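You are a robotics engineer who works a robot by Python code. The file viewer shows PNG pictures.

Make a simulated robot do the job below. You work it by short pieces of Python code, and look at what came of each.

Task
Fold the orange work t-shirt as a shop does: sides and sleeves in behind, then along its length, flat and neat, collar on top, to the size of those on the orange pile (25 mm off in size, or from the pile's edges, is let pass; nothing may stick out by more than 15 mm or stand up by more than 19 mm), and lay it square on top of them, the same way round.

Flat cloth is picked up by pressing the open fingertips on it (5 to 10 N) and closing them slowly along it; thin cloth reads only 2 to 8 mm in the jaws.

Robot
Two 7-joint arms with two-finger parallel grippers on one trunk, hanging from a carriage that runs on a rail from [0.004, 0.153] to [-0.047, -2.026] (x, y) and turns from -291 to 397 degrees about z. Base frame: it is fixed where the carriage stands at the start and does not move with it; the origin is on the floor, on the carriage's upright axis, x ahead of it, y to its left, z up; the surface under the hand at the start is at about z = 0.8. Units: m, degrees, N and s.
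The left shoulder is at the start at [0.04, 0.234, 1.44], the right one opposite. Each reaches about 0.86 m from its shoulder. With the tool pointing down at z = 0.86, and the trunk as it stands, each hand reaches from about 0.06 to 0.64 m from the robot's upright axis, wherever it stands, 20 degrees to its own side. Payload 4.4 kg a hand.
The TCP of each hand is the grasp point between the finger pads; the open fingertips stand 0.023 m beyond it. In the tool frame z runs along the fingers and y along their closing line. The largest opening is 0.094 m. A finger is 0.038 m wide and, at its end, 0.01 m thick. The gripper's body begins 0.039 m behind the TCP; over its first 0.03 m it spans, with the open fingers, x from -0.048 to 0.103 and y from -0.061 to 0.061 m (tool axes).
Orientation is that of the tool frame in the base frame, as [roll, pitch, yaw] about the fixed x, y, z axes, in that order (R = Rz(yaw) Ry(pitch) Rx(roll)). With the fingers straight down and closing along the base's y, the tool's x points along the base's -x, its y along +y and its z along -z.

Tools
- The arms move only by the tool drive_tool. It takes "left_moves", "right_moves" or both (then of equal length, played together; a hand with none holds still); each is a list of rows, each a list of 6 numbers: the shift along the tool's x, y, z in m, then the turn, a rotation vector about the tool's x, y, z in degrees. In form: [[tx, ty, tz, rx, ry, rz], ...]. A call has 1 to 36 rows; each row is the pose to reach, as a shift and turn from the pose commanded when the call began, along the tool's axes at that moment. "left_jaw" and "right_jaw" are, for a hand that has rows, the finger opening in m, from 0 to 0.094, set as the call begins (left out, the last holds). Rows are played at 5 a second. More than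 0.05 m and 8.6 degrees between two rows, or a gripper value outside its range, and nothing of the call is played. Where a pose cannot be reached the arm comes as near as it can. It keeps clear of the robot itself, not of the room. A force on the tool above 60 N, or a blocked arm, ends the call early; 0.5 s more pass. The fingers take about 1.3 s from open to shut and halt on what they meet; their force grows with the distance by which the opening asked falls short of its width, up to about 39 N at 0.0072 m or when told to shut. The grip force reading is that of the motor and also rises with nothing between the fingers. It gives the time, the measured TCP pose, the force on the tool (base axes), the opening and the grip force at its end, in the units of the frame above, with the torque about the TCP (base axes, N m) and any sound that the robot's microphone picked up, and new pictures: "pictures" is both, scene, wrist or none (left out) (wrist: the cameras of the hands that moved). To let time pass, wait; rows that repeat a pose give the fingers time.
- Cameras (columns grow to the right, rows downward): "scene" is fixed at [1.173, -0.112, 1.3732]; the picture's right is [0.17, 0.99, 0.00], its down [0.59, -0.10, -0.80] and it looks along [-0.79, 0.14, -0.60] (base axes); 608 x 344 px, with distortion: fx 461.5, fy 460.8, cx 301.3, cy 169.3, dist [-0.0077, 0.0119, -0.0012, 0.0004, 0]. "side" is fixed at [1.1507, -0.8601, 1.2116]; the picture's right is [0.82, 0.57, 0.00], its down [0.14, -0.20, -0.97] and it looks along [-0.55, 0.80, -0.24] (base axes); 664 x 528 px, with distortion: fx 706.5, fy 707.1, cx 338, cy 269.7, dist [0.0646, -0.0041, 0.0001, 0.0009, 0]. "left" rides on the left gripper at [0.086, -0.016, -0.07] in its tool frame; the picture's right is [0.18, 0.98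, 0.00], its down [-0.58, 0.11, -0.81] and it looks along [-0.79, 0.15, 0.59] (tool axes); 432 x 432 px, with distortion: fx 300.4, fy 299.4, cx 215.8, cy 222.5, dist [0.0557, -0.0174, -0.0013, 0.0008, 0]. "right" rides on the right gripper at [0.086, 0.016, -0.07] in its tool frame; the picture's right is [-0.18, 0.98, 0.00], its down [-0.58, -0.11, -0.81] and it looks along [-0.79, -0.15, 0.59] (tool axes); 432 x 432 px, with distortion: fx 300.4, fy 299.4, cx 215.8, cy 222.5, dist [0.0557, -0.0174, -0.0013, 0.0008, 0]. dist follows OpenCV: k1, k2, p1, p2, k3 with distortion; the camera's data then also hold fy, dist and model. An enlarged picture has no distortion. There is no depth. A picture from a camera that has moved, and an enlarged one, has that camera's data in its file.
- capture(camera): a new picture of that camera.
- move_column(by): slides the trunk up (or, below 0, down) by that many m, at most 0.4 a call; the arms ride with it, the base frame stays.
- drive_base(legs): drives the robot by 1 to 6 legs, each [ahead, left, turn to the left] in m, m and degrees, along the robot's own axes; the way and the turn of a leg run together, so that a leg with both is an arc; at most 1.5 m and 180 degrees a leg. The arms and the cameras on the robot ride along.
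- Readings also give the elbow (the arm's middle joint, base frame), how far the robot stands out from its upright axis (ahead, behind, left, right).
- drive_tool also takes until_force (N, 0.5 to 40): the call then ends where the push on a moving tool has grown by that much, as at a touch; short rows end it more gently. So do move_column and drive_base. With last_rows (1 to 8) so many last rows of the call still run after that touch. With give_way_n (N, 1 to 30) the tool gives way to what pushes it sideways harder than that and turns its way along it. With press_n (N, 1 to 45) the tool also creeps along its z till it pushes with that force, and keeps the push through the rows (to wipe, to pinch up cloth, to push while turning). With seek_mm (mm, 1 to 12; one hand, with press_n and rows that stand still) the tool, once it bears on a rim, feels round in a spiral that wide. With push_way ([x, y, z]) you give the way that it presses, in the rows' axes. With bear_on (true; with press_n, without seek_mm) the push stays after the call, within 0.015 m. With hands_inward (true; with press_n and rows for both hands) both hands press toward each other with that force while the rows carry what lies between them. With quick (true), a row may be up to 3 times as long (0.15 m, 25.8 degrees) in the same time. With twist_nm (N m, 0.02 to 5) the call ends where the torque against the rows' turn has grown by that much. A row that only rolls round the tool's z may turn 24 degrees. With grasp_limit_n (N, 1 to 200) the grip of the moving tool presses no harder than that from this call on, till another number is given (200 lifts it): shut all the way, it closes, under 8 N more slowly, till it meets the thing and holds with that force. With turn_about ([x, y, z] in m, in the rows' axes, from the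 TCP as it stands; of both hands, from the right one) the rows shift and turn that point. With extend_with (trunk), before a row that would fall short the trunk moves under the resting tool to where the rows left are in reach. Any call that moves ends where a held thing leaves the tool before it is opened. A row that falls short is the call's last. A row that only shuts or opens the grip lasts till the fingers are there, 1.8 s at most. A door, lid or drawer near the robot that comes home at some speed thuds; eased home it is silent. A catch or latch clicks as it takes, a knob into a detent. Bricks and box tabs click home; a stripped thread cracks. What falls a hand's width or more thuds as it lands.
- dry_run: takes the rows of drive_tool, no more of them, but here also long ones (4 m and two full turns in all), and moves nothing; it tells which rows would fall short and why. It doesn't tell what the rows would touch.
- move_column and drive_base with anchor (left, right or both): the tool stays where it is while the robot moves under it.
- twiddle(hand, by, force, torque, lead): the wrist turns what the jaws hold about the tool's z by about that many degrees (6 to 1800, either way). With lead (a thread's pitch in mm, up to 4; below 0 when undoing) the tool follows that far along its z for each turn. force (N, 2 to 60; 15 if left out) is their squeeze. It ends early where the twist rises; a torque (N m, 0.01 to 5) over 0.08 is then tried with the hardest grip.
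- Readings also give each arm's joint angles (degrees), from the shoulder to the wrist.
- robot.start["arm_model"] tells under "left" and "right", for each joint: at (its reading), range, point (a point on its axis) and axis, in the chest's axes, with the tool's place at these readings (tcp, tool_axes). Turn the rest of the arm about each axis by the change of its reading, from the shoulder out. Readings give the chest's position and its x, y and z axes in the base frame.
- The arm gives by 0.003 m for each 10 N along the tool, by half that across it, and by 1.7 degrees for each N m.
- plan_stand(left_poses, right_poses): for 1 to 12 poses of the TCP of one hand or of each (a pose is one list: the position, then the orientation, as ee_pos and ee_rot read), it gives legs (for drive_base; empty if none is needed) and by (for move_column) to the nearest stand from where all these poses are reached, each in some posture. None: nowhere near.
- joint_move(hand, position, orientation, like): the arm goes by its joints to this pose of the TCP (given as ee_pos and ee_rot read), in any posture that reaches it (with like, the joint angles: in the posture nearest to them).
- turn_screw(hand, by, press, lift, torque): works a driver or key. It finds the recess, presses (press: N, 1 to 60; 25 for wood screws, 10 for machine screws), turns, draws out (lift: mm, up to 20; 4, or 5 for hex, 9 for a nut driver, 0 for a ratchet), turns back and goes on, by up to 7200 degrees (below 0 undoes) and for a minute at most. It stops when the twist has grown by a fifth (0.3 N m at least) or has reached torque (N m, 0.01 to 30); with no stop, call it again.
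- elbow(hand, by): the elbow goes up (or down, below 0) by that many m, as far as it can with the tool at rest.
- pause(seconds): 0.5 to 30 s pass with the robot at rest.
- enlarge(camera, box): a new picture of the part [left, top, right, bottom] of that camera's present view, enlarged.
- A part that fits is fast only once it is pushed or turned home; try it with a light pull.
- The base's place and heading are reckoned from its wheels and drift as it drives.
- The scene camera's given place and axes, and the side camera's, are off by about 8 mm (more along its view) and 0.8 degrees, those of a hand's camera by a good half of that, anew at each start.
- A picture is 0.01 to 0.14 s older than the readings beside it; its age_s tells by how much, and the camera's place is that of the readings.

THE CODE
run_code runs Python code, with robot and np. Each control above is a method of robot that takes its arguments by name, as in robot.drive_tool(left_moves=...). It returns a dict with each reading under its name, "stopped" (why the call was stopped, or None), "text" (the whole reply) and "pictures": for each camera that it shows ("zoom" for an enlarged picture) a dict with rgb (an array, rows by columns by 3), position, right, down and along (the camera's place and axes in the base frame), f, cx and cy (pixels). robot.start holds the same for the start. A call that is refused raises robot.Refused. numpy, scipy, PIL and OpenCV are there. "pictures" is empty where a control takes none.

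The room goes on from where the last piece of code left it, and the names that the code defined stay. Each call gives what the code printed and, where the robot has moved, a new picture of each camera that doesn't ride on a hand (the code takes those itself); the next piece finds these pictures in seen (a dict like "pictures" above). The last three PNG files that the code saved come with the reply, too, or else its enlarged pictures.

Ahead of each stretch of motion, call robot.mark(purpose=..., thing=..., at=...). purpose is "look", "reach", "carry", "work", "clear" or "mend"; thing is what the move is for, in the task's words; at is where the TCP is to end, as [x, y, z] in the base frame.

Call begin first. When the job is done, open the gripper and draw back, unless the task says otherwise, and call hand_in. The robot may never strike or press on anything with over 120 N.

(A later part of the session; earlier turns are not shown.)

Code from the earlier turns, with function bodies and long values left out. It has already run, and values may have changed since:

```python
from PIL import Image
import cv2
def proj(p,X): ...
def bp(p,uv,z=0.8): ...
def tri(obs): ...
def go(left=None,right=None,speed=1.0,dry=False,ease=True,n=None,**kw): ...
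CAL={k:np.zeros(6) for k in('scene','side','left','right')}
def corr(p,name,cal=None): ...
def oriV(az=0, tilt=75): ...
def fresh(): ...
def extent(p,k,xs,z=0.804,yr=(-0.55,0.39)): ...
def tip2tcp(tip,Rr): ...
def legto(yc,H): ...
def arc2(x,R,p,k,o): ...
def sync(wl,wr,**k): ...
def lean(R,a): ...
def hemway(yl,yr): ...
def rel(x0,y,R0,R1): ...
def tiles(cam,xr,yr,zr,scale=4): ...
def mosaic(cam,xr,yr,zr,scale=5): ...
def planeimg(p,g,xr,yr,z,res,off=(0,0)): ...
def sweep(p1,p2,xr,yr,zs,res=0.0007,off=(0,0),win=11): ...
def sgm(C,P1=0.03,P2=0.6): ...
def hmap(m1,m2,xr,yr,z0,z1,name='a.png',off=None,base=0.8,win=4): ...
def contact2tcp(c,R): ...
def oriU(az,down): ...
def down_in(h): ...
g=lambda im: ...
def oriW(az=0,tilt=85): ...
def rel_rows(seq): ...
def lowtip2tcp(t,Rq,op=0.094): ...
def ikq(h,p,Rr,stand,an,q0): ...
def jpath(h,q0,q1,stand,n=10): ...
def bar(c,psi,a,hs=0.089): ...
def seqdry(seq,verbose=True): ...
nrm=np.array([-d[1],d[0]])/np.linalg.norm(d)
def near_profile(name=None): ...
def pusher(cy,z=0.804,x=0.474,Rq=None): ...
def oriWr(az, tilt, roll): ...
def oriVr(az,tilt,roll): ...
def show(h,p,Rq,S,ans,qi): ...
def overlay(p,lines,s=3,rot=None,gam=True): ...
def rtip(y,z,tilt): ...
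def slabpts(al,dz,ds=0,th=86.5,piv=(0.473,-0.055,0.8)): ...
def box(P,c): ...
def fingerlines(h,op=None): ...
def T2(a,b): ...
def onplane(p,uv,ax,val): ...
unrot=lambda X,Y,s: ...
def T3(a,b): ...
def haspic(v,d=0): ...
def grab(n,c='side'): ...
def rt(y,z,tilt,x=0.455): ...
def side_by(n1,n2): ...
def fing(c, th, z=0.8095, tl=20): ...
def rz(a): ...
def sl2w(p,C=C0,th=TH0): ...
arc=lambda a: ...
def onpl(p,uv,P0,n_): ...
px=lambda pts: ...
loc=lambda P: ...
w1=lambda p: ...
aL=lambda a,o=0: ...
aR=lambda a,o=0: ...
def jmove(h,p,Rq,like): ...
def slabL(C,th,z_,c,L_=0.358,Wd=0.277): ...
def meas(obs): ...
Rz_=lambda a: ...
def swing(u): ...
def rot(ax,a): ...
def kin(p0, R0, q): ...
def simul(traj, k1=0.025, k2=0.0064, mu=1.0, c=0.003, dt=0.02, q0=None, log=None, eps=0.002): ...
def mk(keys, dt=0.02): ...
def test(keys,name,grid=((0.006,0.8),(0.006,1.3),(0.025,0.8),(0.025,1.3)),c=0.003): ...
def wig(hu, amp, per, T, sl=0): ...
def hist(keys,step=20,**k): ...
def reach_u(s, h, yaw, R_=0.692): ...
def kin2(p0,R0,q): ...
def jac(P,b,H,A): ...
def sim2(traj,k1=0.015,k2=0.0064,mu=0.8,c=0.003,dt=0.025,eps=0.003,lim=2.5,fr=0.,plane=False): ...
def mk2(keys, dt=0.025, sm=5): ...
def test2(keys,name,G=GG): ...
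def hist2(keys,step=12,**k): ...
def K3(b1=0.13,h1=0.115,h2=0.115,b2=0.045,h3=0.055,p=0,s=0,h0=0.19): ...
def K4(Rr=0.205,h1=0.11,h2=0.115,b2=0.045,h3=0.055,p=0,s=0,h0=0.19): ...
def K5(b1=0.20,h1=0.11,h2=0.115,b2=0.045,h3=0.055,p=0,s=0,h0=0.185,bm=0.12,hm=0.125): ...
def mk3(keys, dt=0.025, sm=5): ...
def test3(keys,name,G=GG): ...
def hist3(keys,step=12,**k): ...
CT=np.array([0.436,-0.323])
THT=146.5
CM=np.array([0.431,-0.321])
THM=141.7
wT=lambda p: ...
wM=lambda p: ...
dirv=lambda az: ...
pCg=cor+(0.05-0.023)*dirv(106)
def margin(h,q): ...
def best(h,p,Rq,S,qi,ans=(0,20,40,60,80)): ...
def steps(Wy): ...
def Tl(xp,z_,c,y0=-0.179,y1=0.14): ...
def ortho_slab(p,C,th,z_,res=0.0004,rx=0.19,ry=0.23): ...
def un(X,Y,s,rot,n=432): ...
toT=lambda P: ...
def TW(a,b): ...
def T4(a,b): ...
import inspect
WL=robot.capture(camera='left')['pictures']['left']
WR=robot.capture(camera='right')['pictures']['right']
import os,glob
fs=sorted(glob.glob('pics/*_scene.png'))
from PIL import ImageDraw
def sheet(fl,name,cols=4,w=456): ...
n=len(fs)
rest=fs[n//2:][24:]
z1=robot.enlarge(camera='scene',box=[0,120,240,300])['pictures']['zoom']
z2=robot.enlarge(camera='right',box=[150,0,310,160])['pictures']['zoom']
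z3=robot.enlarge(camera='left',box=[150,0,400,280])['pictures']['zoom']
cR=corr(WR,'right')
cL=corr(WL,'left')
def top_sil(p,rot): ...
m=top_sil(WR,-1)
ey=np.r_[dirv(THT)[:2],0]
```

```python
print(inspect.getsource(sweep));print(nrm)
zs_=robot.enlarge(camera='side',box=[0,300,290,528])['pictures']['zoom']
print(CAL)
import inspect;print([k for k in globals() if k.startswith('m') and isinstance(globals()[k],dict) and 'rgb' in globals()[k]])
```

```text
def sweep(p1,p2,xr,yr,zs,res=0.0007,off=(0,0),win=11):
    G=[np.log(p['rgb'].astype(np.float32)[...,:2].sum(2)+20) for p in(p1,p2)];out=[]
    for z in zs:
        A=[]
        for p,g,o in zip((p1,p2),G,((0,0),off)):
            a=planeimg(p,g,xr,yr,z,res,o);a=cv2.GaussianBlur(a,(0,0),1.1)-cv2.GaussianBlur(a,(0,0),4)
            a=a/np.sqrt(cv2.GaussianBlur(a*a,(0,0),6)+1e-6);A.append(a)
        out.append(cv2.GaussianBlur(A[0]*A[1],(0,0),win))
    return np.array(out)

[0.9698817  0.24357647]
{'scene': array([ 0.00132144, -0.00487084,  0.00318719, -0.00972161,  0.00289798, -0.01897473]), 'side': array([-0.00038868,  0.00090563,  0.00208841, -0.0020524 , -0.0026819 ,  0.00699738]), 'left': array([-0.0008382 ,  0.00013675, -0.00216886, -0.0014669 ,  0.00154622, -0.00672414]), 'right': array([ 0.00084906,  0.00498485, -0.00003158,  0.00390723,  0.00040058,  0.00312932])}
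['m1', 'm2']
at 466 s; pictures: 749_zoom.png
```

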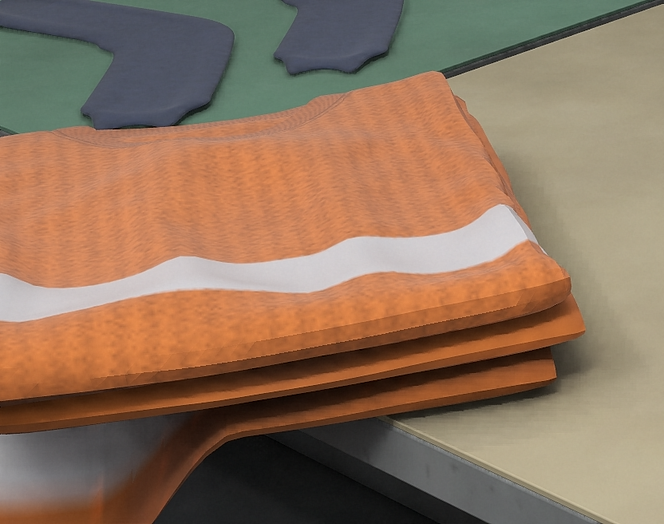

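```python
xr_=(0.20,0.68);yr_=(-0.56,-0.10)
ma=mosaic('scene',xr_,yr_,(0.83,0.885));mb=mosaic('side',xr_,yr_,(0.83,0.885))
X_,Y_,Z_,C_=hmap(ma,mb,xr_,yr_,0.835,0.885,name='a.png',base=0.8374)
```

```text
at 466 s; pictures: a.png
```

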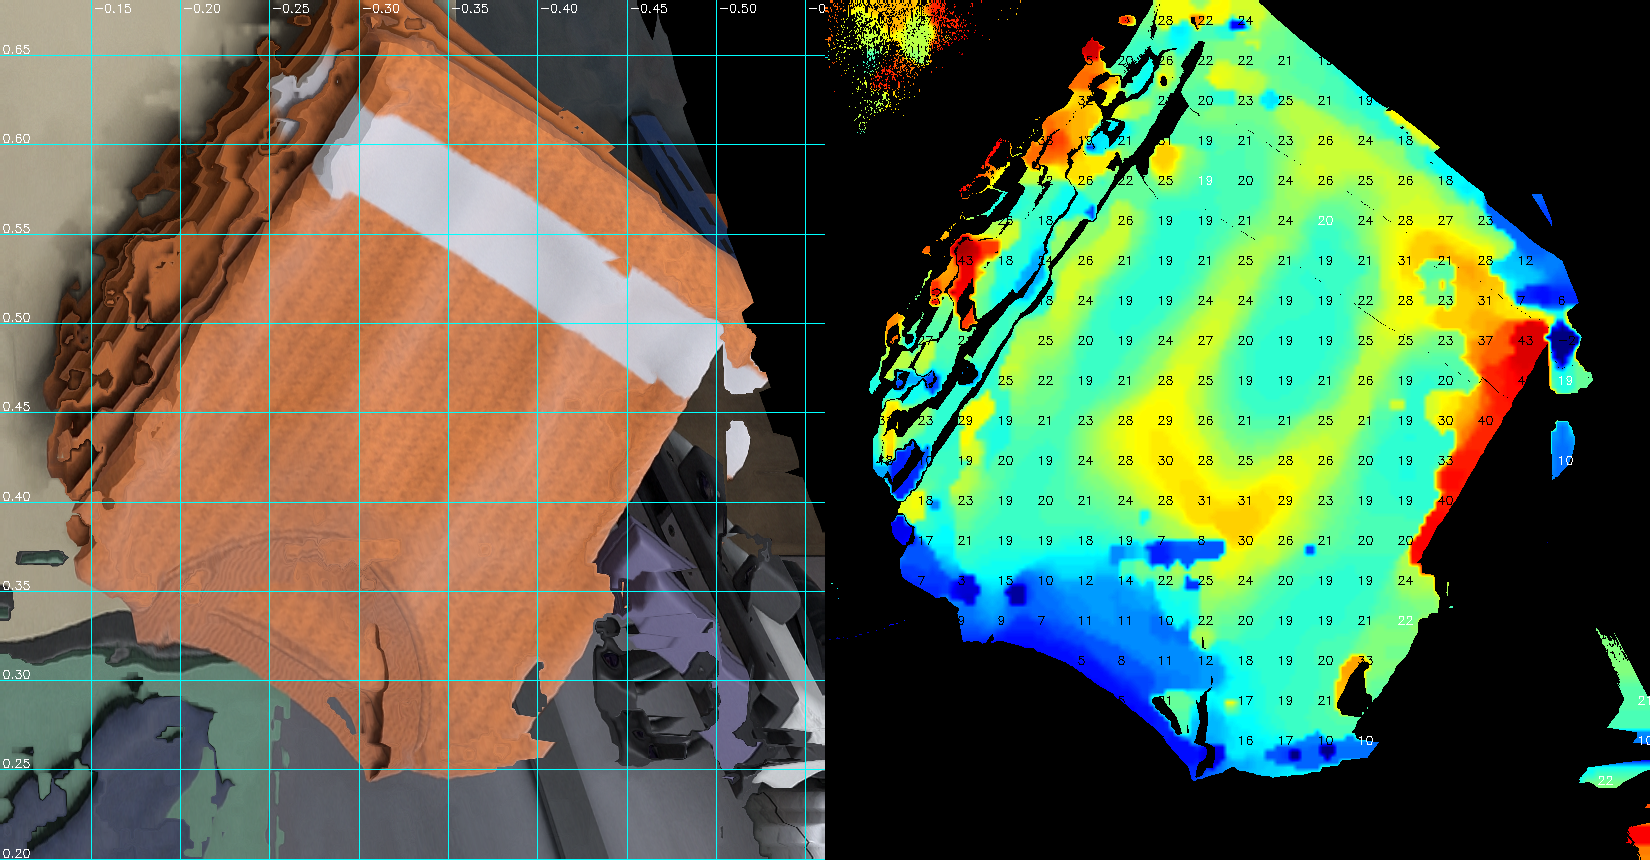

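```python
c2=corr(z2,'right');c3=corr(z3,'left');c1=corr(z1,'scene')
for nm,(X,Y) in dict(upper=(73,510),lip=(88,570),lipbot=(125,650),lipin=(165,590),Ttop=(187,540),Tbot=(196,578),Mtop=(218,612),Tcorner=(385,610),Tc2=(405,520),Sc=(312,335)).items():
    uv=un(X,Y,2,-1);print(nm,[tuple(toT(onpl(c2,uv,np.r_[wT((0,yy)),0],ey)[0])[[0,2]].round(3).tolist()) for yy in(-0.17,-0.1,0,0.1,0.15)])
ex=np.r_[dirv(THT-90)[:2],0]
print('left cam: lip bottom line')
for X,Y in((0,482),(150,497),(330,500),(480,510),(600,540),(700,565),(780,578)):
    uv=un(X,Y,2,1);print((X,Y),[tuple(toT(onpl(c3,uv,np.r_[wT((xx,0)),0],ex)[0])[[1,2]].round(3).tolist()) for xx in(-0.14,-0.15,-0.16)])
print('scene: far edge')
for nm,(X,Y),z_ in(('lowcorner',(1146,228),.842),('low',(1000,350),.842),('low',(800,560),.842),('low',(640,700),.842),('upc',(1103,165),.853),('up',(950,320),.855),('up',(740,525),.855),('Tcorner',(1157,272),.832),('T',(1000,418),.832),('T',(800,612),.832),('Tf',(625,782),.828)):
    print(nm,toT(bp(c1,[(X+.5)/2.5-.5,(Y+.5)/2.5-.5],z_)[0]))
```

```text
upper [(-0.162, 0.838), (-0.163, 0.84), (-0.163, 0.844), (-0.163, 0.847), (-0.163, 0.849)]
lip [(-0.162, 0.832), (-0.162, 0.832), (-0.162, 0.832), (-0.162, 0.832), (-0.161, 0.831)]
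lipbot [(-0.16, 0.824), (-0.158, 0.821), (-0.157, 0.816), (-0.155, 0.811), (-0.154, 0.808)]
lipin [(-0.155, 0.83), (-0.152, 0.828), (-0.148, 0.826), (-0.144, 0.824), (-0.141, 0.824)]
Ttop [(-0.152, 0.834), (-0.148, 0.835), (-0.142, 0.836), (-0.136, 0.836), (-0.133, 0.837)]
Tbot [(-0.152, 0.83), (-0.148, 0.83), (-0.142, 0.828), (-0.136, 0.827), (-0.133, 0.826)]
Mtop [(-0.151, 0.827), (-0.146, 0.825), (-0.139, 0.821), (-0.132, 0.818), (-0.128, 0.816)]
Tcorner [(-0.136, 0.826), (-0.125, 0.823), (-0.109, 0.818), (-0.093, 0.814), (-0.085, 0.812)]
Tc2 [(-0.133, 0.834), (-0.121, 0.834), (-0.103, 0.835), (-0.085, 0.835), (-0.076, 0.836)]
Sc [(-0.138, 0.852), (-0.128, 0.86), (-0.114, 0.872), (-0.099, 0.884), (-0.092, 0.889)]
left cam: lip bottom line
(0, 482) [(0.065, 0.818), (0.069, 0.816), (0.073, 0.814)]
(150, 497) [(0.048, 0.821), (0.053, 0.819), (0.058, 0.816)]
(330, 500) [(0.019, 0.828), (0.027, 0.826), (0.034, 0.823)]
(480, 510) [(-0.014, 0.836), (-0.004, 0.832), (0.006, 0.829)]
(600, 540) [(-0.053, 0.839), (-0.04, 0.835), (-0.027, 0.832)]
(700, 565) [(-0.097, 0.843), (-0.081, 0.839), (-0.064, 0.835)]
(780, 578) [(-0.145, 0.849), (-0.125, 0.845), (-0.105, 0.841)]
scene: far edge
lowcorner [0.1508 0.1303 0.842 ]
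low [0.1394 0.039  0.842 ]
low [ 0.1395 -0.085   0.842 ]
low [ 0.1316 -0.1571  0.842 ]
upc [0.1194 0.1504 0.853 ]
up [0.122  0.0343 0.855 ]
up [ 0.1205 -0.0888  0.855 ]
Tcorner [0.1627 0.1167 0.832 ]
T [0.154  0.0141 0.832 ]
T [ 0.1471 -0.098   0.832 ]
Tf [ 0.1389 -0.1775  0.828 ]
at 466 s; pictures: none, as the robot has not moved
```

```python
tl=[((0.26,-0.376,0.8),(0.55,-0.381,0.8),(0,255,0)),((0.26,-0.376,0.8),(0.26,0.39,0.8),(0,255,0)),((0.24,-0.272,0.8),(-0.5,-0.272,0.8),(0,255,255))]
L=tl+slabL(CT,THT,0.828,(0,0,255))+fingerlines('left')
Image.fromarray(overlay(c2,L,2,-1)).save('a.png')
Image.fromarray(overlay(c1,tl+slabL(CT,THT,0.832,(0,0,255))+slabL(CM,THM,0.812,(255,255,0))+fingerlines('left'),2.5)).save('b.png')
Image.fromarray(overlay(cL,tl+slabL(CT,THT,0.828,(0,0,255))+slabL(CM,THM,0.803,(255,255,0))+fingerlines('right'),2,1)).save('c.png')
```

```text
at 466 s; pictures: a.png, b.png, c.png
```

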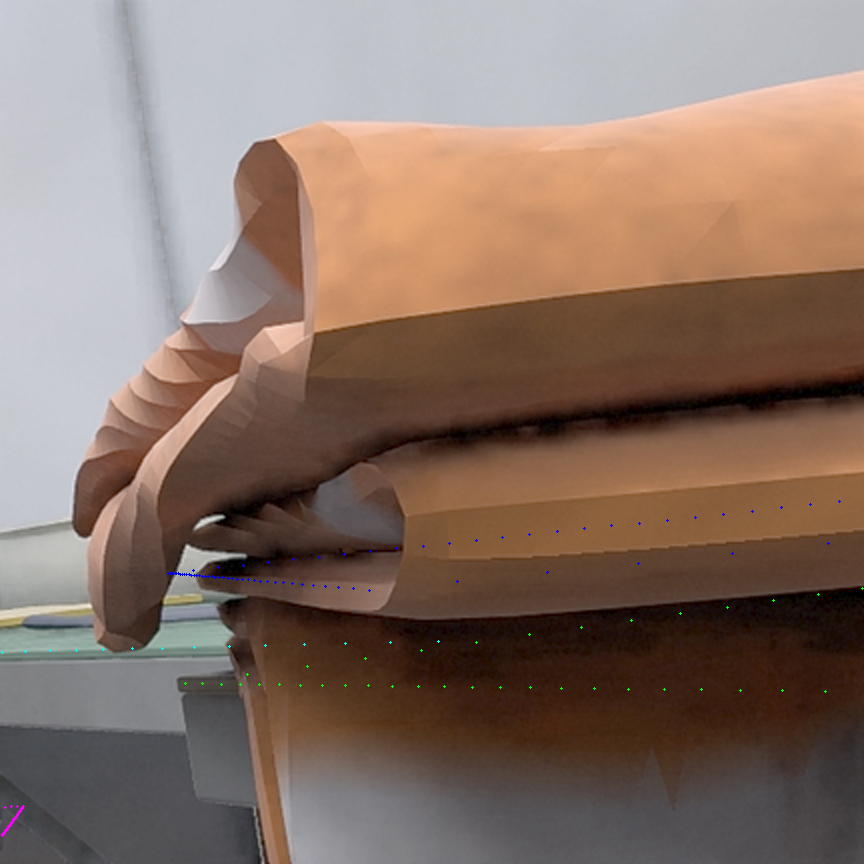

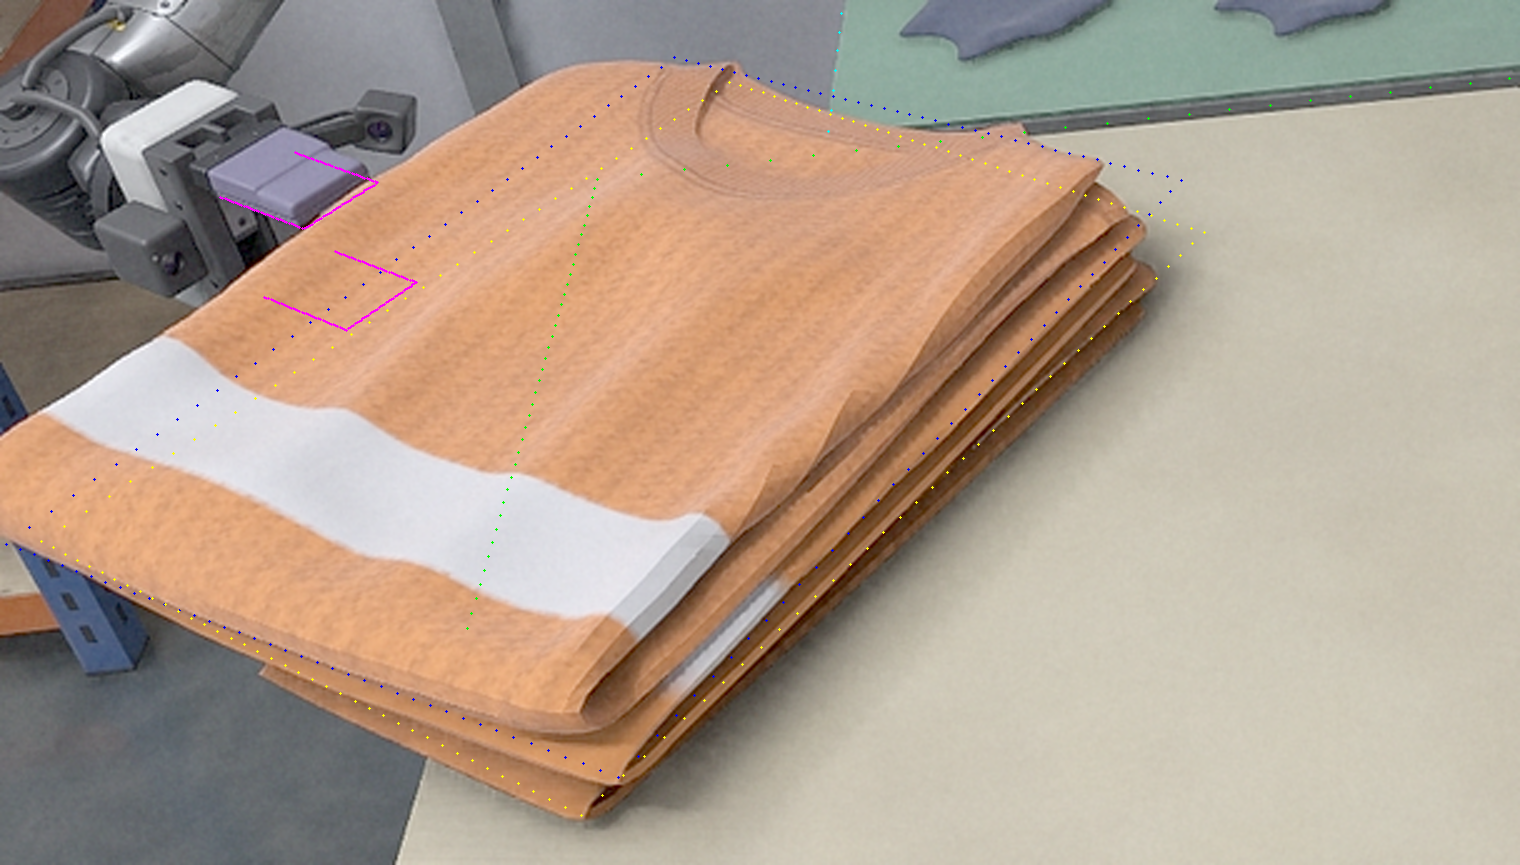

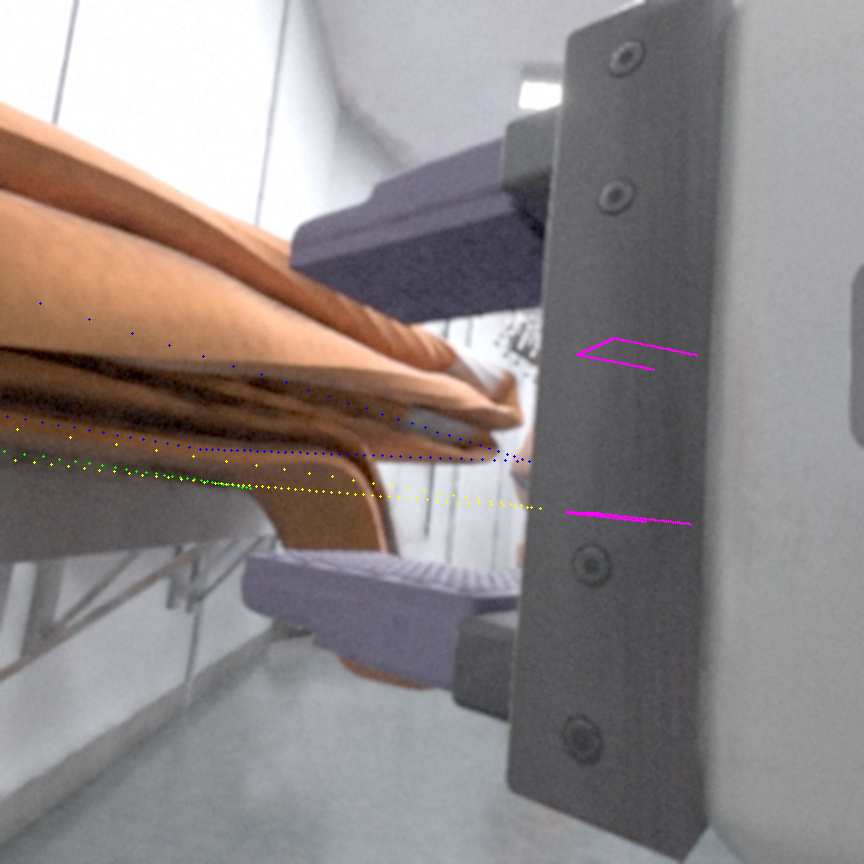

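```python
z4=robot.enlarge(camera='scene',box=[150,140,250,200])['pictures']['zoom']
z5=robot.enlarge(camera='scene',box=[95,190,215,300])['pictures']['zoom']
gg=lambda p:(255*(p['rgb']/255.)**0.6).astype(np.uint8)
Image.fromarray(cv2.resize(gg(z4),None,fx=2.5,fy=2.5,interpolation=cv2.INTER_CUBIC)).save('a.png');Image.fromarray(cv2.resize(gg(z5),None,fx=2.5,fy=2.5,interpolation=cv2.INTER_CUBIC)).save('b.png')
z6=robot.enlarge(camera='side',box=[160,315,280,480])['pictures']['zoom'];Image.fromarray(cv2.resize(gg(z6),None,fx=2,fy=2,interpolation=cv2.INTER_CUBIC)).save('c.png')
```

```text
at 466 s; pictures: a.png, b.png, c.png
```

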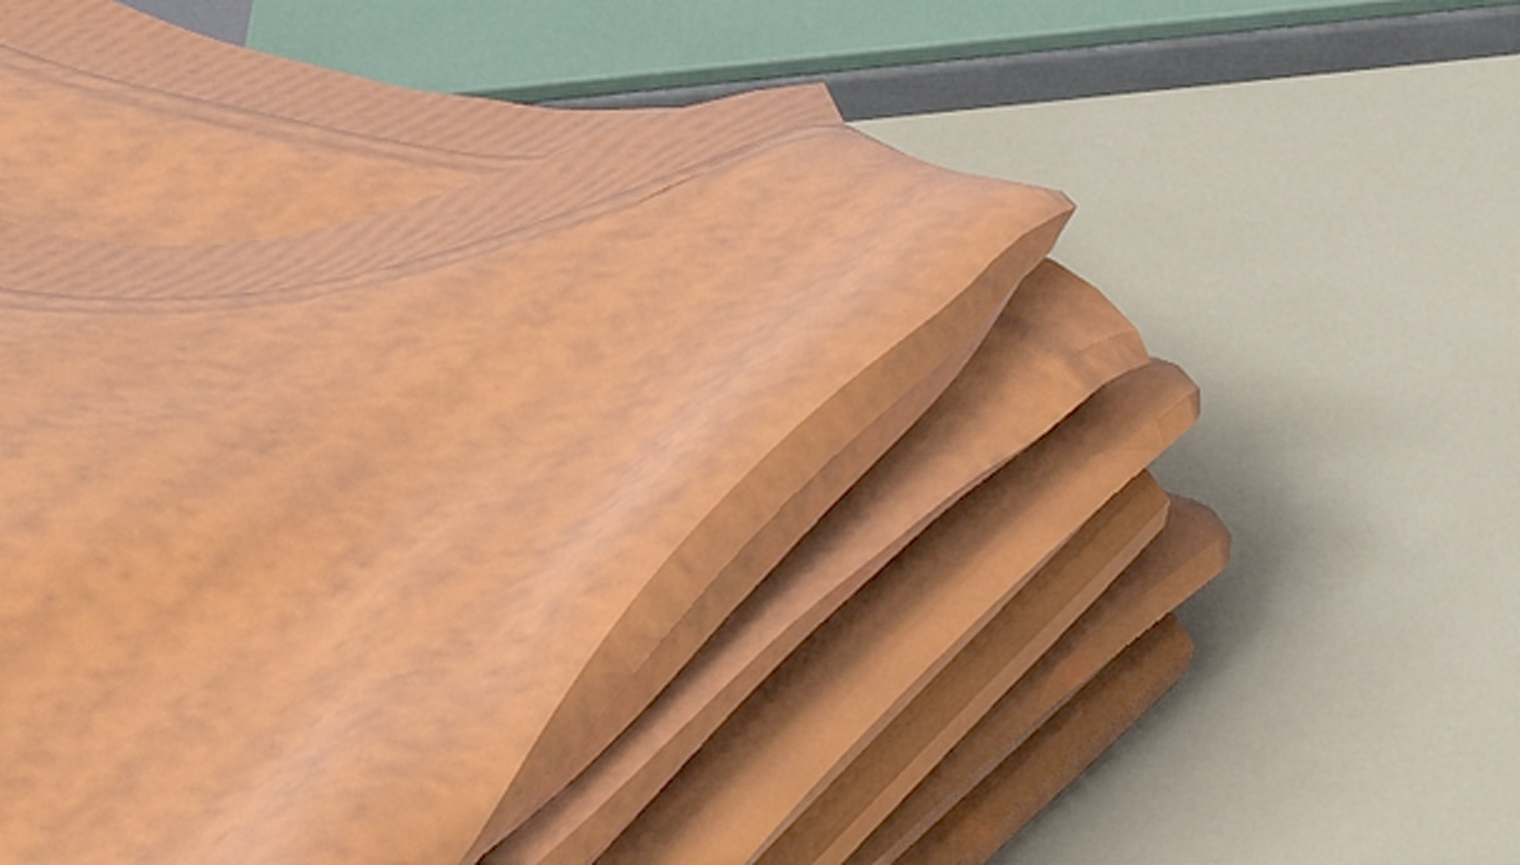

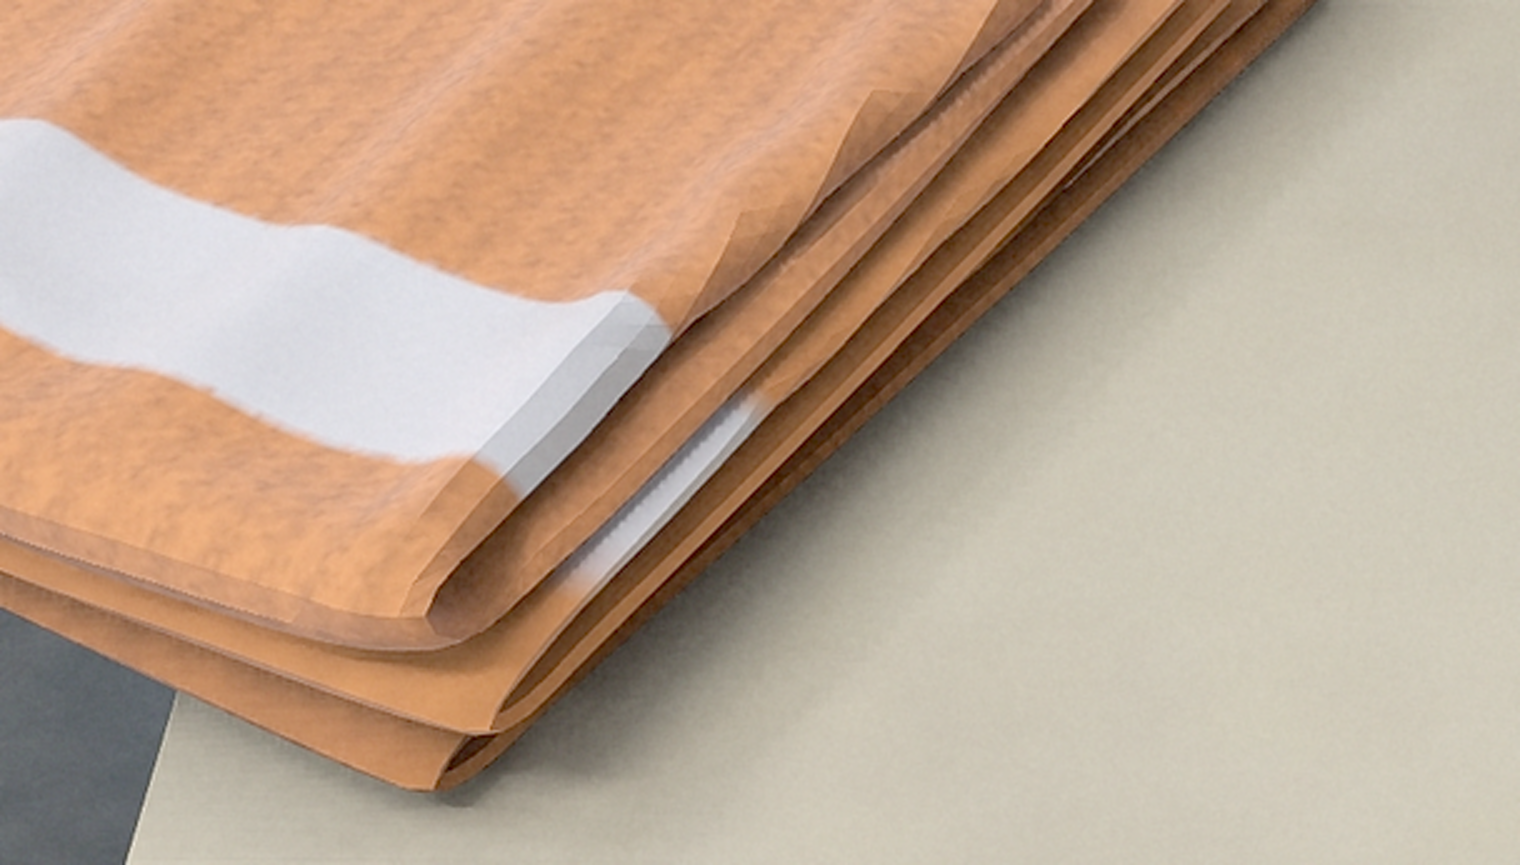

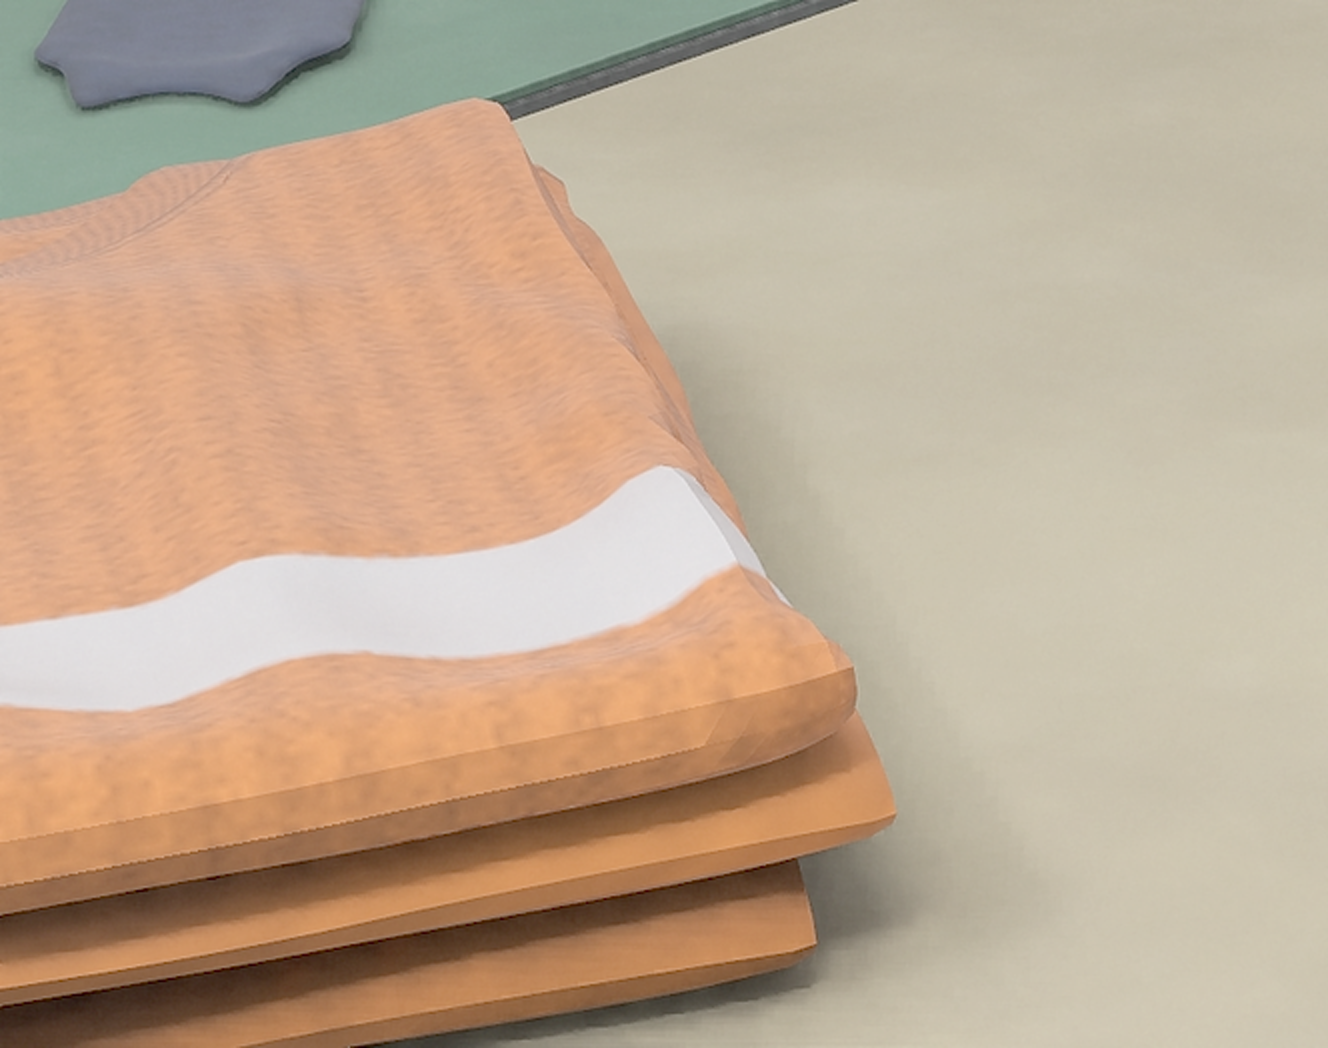

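```python
c4=corr(z4,'scene');c5=corr(z5,'scene');c6=corr(z6,'side')
u25=lambda X,Y:[(X+.5)/2.5-.5,(Y+.5)/2.5-.5]
for nm,c,(X,Y),z_ in(('up',c4,(1075,205),.855),('up',c4,(830,470),.853),('up',c4,(630,690),.853),('low',c4,(1148,358),.843),('low',c4,(1000,465),.843),('low',c4,(800,640),.842),('low',c4,(580,845),.842),('T',c4,(1198,405),.831),('T',c4,(1000,610),.831),('T',c4,(790,840),.831),('Tlow',c4,(1168,512),.823),('M',c4,(1230,548),.812),('Mlow',c4,(1193,655),.804),('low',c5,(900,215),.842),('low',c5,(650,480),.842),('T',c5,(800,385),.831),('T',c5,(600,595),.831)):
    print(nm,toT(bp(c,u25(X,Y),z_)[0]))
print(tri([(c4,u25(1075,205)),(c6,[505/2,110/2])]),tri([(c4,u25(1148,358)),(c6,[565/2,185/2])]))
print(toT(tri([(c4,u25(1075,205)),(c6,[505/2,110/2])])[0]),toT(tri([(c4,u25(1148,358)),(c6,[565/2,185/2])])[0]))
```

```text
up [0.1216 0.1487 0.855 ]
up [0.1224 0.0844 0.853 ]
up [0.1247 0.0343 0.853 ]
low [0.1404 0.1345 0.843 ]
low [0.1345 0.1051 0.843 ]
low [0.1299 0.0629 0.842 ]
low [0.1274 0.0163 0.842 ]
T [0.1429 0.1414 0.831 ]
T [0.1421 0.0901 0.831 ]
T [0.1427 0.038  0.831 ]
Tlow [0.1455 0.1269 0.823 ]
M [0.1494 0.1351 0.812 ]
Mlow [0.151  0.1203 0.804 ]
low [ 0.1331 -0.0361  0.842 ]
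low [ 0.1342 -0.1223  0.842 ]
T [ 0.1366 -0.0799  0.831 ]
T [ 0.1363 -0.1441  0.831 ]
(array([ 0.39326139, -0.13874395,  0.86252547]), [array([1.3, 4.3]), array([-1.7, -2.7])]) (array([ 0.40489546, -0.13141042,  0.84382231]), [array([1.1, 3.8]), array([-1.6, -2.4])])
[0.1301 0.1373 0.8625] [0.1426 0.1317 0.8438]
at 466 s; pictures: none, as the robot has not moved
```

```python
import json
def load(n,cam):
    p=json.load(open(f'pics/{n}_{cam}.json'));p['rgb']=np.array(Image.open(f'pics/{n}_{cam}.png').convert('RGB'));return p
print(json.load(open('pics/480_scene.json')))
fl=[f for f in sorted(glob.glob('pics/*.png')) if 505<=int(os.path.basename(f)[:3])<=660 and ('left' in f or 'right' in f)]
print([os.path.basename(f) for f in fl])
def sheet2(fl,name,cols=5,w=360):
    rows=(len(fl)+cols-1)//cols;S=Image.new('RGB',(cols*w,rows*w))
    for i,f in enumerate(fl):
        im=Image.fromarray(g(np.array(Image.open(f).convert('RGB')))).rotate(180).resize((w,w),Image.LANCZOS);ImageDraw.Draw(im).text((4,4),os.path.basename(f)[:9],fill=(0,0,255));S.paste(im,((i%cols)*w,(i//cols)*w))
    S.save(name)
sheet2(fl[:20],'a.png');sheet2(fl[20:40],'b.png')
```

```text
{'position': [1.173, -0.112, 1.3732], 'right': [0.1688, 0.9857, 0.0], 'down': [0.5874, -0.1006, -0.803], 'along': [-0.7915, 0.1355, -0.596], 'f': 461.5, 'cx': 301.3, 'cy': 169.3, 'fy': 460.8, 'dist': [-0.0077, 0.0119, -0.0012, 0.0004, 0], 'model': 'radial', 'age_s': 0.053}
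['519_left.png', '519_right.png', '524_left.png', '524_right.png', '557_left.png', '558_left.png', '614_left.png', '619_left.png', '624_left.png', '646_right.png', '649_left.png', '650_right.png', '653_left.png', '653_right.png', '656_left.png', '656_right.png', '660_left.png']
Traceback (most recent call last):
  File "code222", line 12, in <module>
    sheet2(fl[:20],'a.png');sheet2(fl[20:40],'b.png')
                            ~~~~~~^^^^^^^^^^^^^^^^^^^
  File "code222", line 11, in sheet2
    S.save(name)
    ~~~~~~^^^^^^
ValueError: cannot write empty image
at 466 s; pictures: a.png
```

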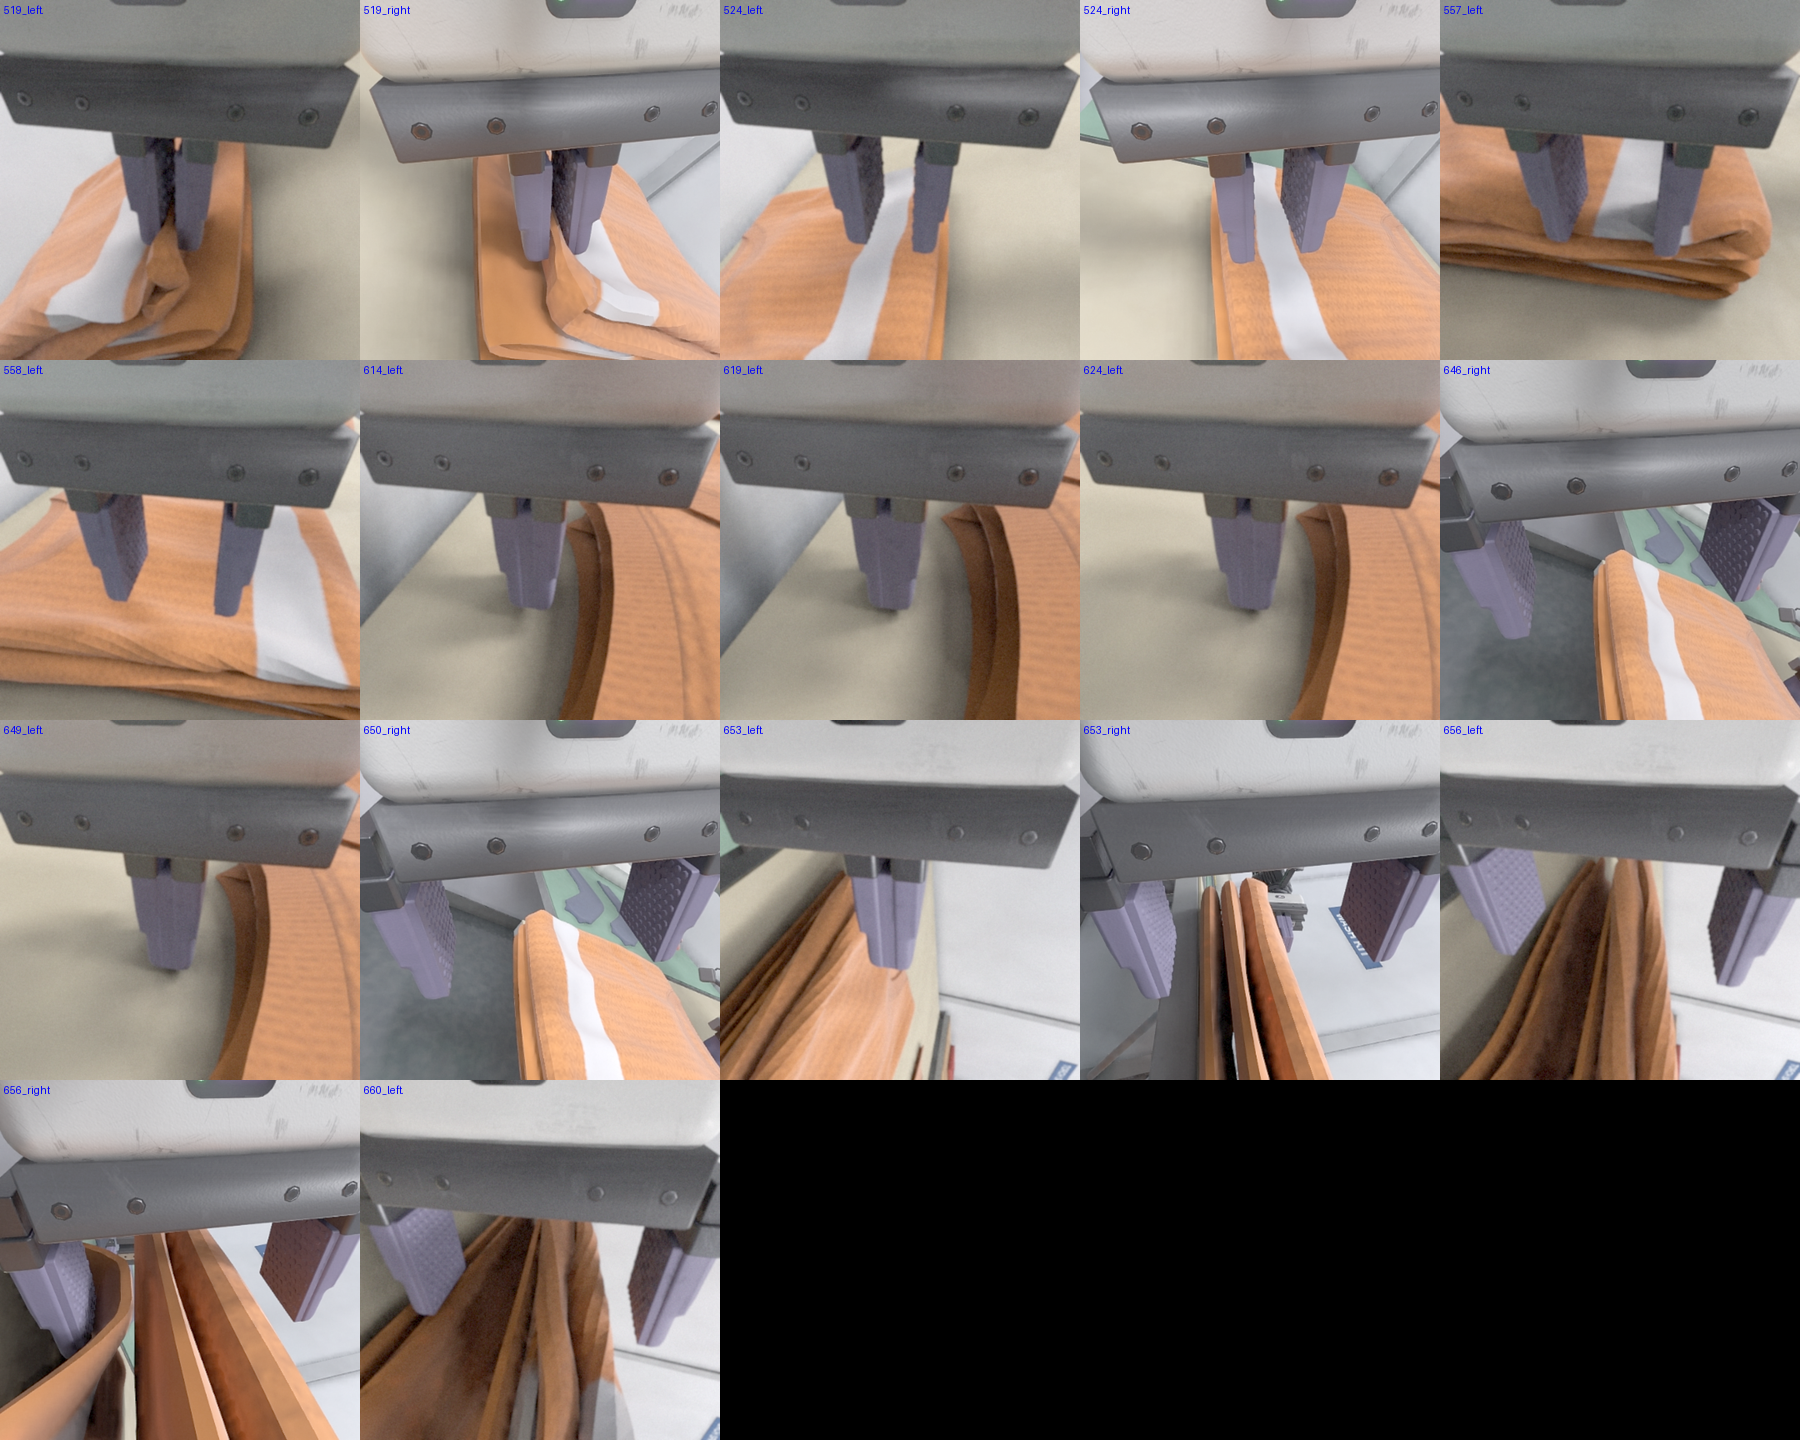

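```python
def orth(p,xr,yr,z_,res=0.0006):
    xs=np.arange(xr[1],xr[0],-res);ys=np.arange(yr[1],yr[0],-res);X,Y=np.meshgrid(xs,ys,indexing='ij')
    uv=proj(p,np.c_[X.ravel(),Y.ravel(),np.full(X.size,z_)]).reshape(X.shape+(2,)).astype(np.float32);im=g(cv2.remap(np.ascontiguousarray(p['rgb']),uv[...,0],uv[...,1],cv2.INTER_CUBIC)).copy()
    for x in np.arange(np.ceil(xr[0]/.05)*.05,xr[1],.05):
        r_=int((xr[1]-x)/res);cv2.line(im,(0,r_),(im.shape[1],r_),(0,255,255),1);cv2.putText(im,'%.2f'%x,(2,r_-2),0,0.4,(0,0,255),1)
    for y in np.arange(np.ceil(yr[0]/.05)*.05,yr[1],.05):
        c_=int((yr[1]-y)/res);cv2.line(im,(c_,0),(c_,im.shape[0]),(0,255,255),1);cv2.putText(im,'%.2f'%y,(c_+2,12),0,0.4,(0,0,255),1)
    return im
a=orth(corr(load('480','scene'),'scene'),(0.22,0.68),(-0.42,-0.02),0.812)
b=orth(corr(load('604','scene'),'scene'),(0.22,0.68),(-0.1,0.36),0.853)
Image.fromarray(np.hstack([a,b])).save('a.png')
ims=[Image.fromarray(g(load(n_,c_)['rgb'])).rotate(180).resize((864,864),Image.LANCZOS) for n_,c_ in(('557','left'),('558','left'))]
Image.fromarray(np.hstack([np.array(i) for i in ims])).save('b.png')
```

```text
at 466 s; pictures: a.png, b.png
```

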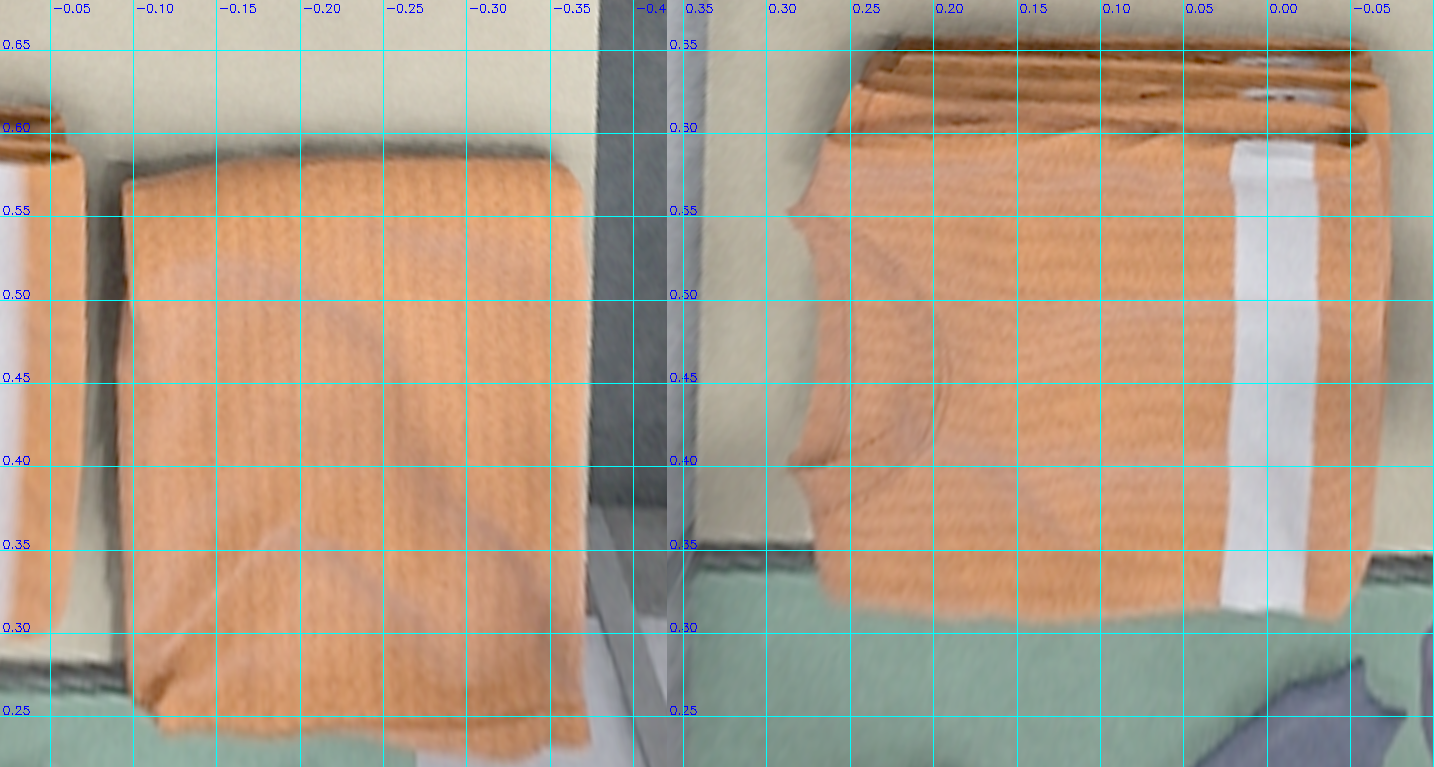

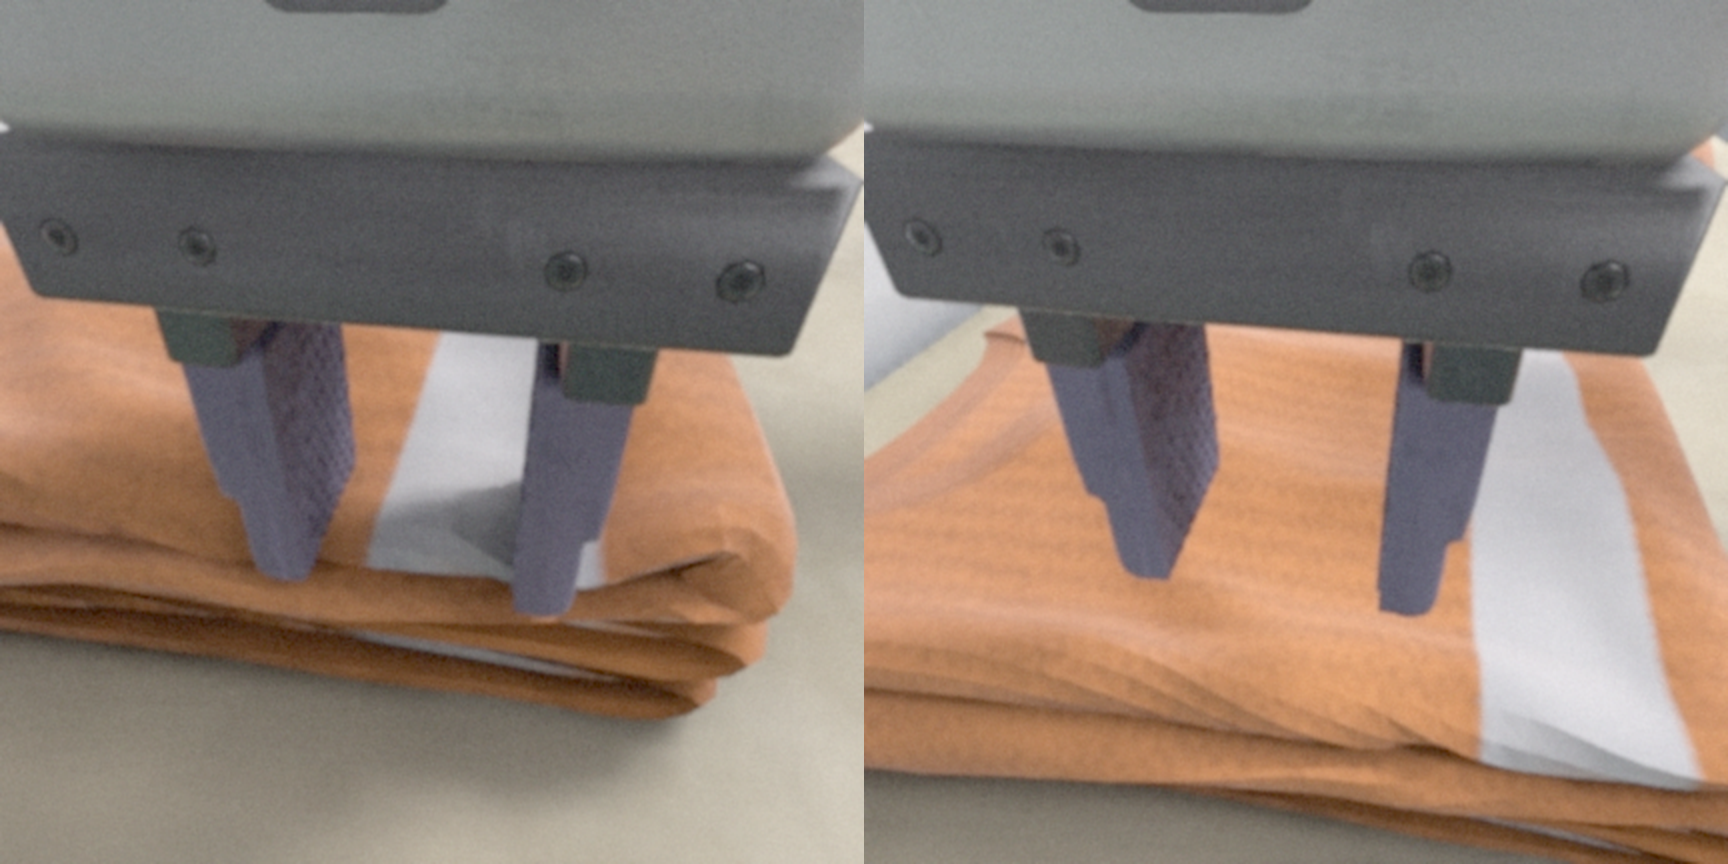

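```python
pC2=pCg+0.010*np.r_[dirv(106)[:2],0]
robot.mark(purpose='reach',thing='top shirt of the orange pile',at=[float(v) for v in pC2])
r=go(right=[(pC2,oriV(106,90))],n=7,right_jaw=0.094,pictures='wrist')
WR=r['pictures']['right'];WL=robot.capture(camera='left')['pictures']['left']
Image.fromarray(np.hstack([overlay(WL,[],2,1),overlay(WR,[],2,-1)])).save('c.png')
```

```text
stopped: None t 467.6
left [0.3032, -0.4833, 0.81] [90.2, -0.3, 142.2] F [2.4, -1.5, 3.6] open 0.0548 grip 0.0 q [38.2, 23.1, -93.7, 83.1, -49.9, -86.9, 25.3] elb [-0.042, -0.468, 0.972]
right [0.4991, -0.502, 0.8497] [-90.2, -0.3, 15.8] F [1.2, 0.7, 4.4] open 0.0936 grip 0.0 q [61.7, 7.2, -120.8, 32.8, 53.0, 53.9, -55.5] elb [0.421, -0.875, 1.062]
base [-0.0206, -0.9044, 39.1] chest [-0.0212, -0.9049, 1.2538]
at 468 s; pictures: scene, side, c.png
```

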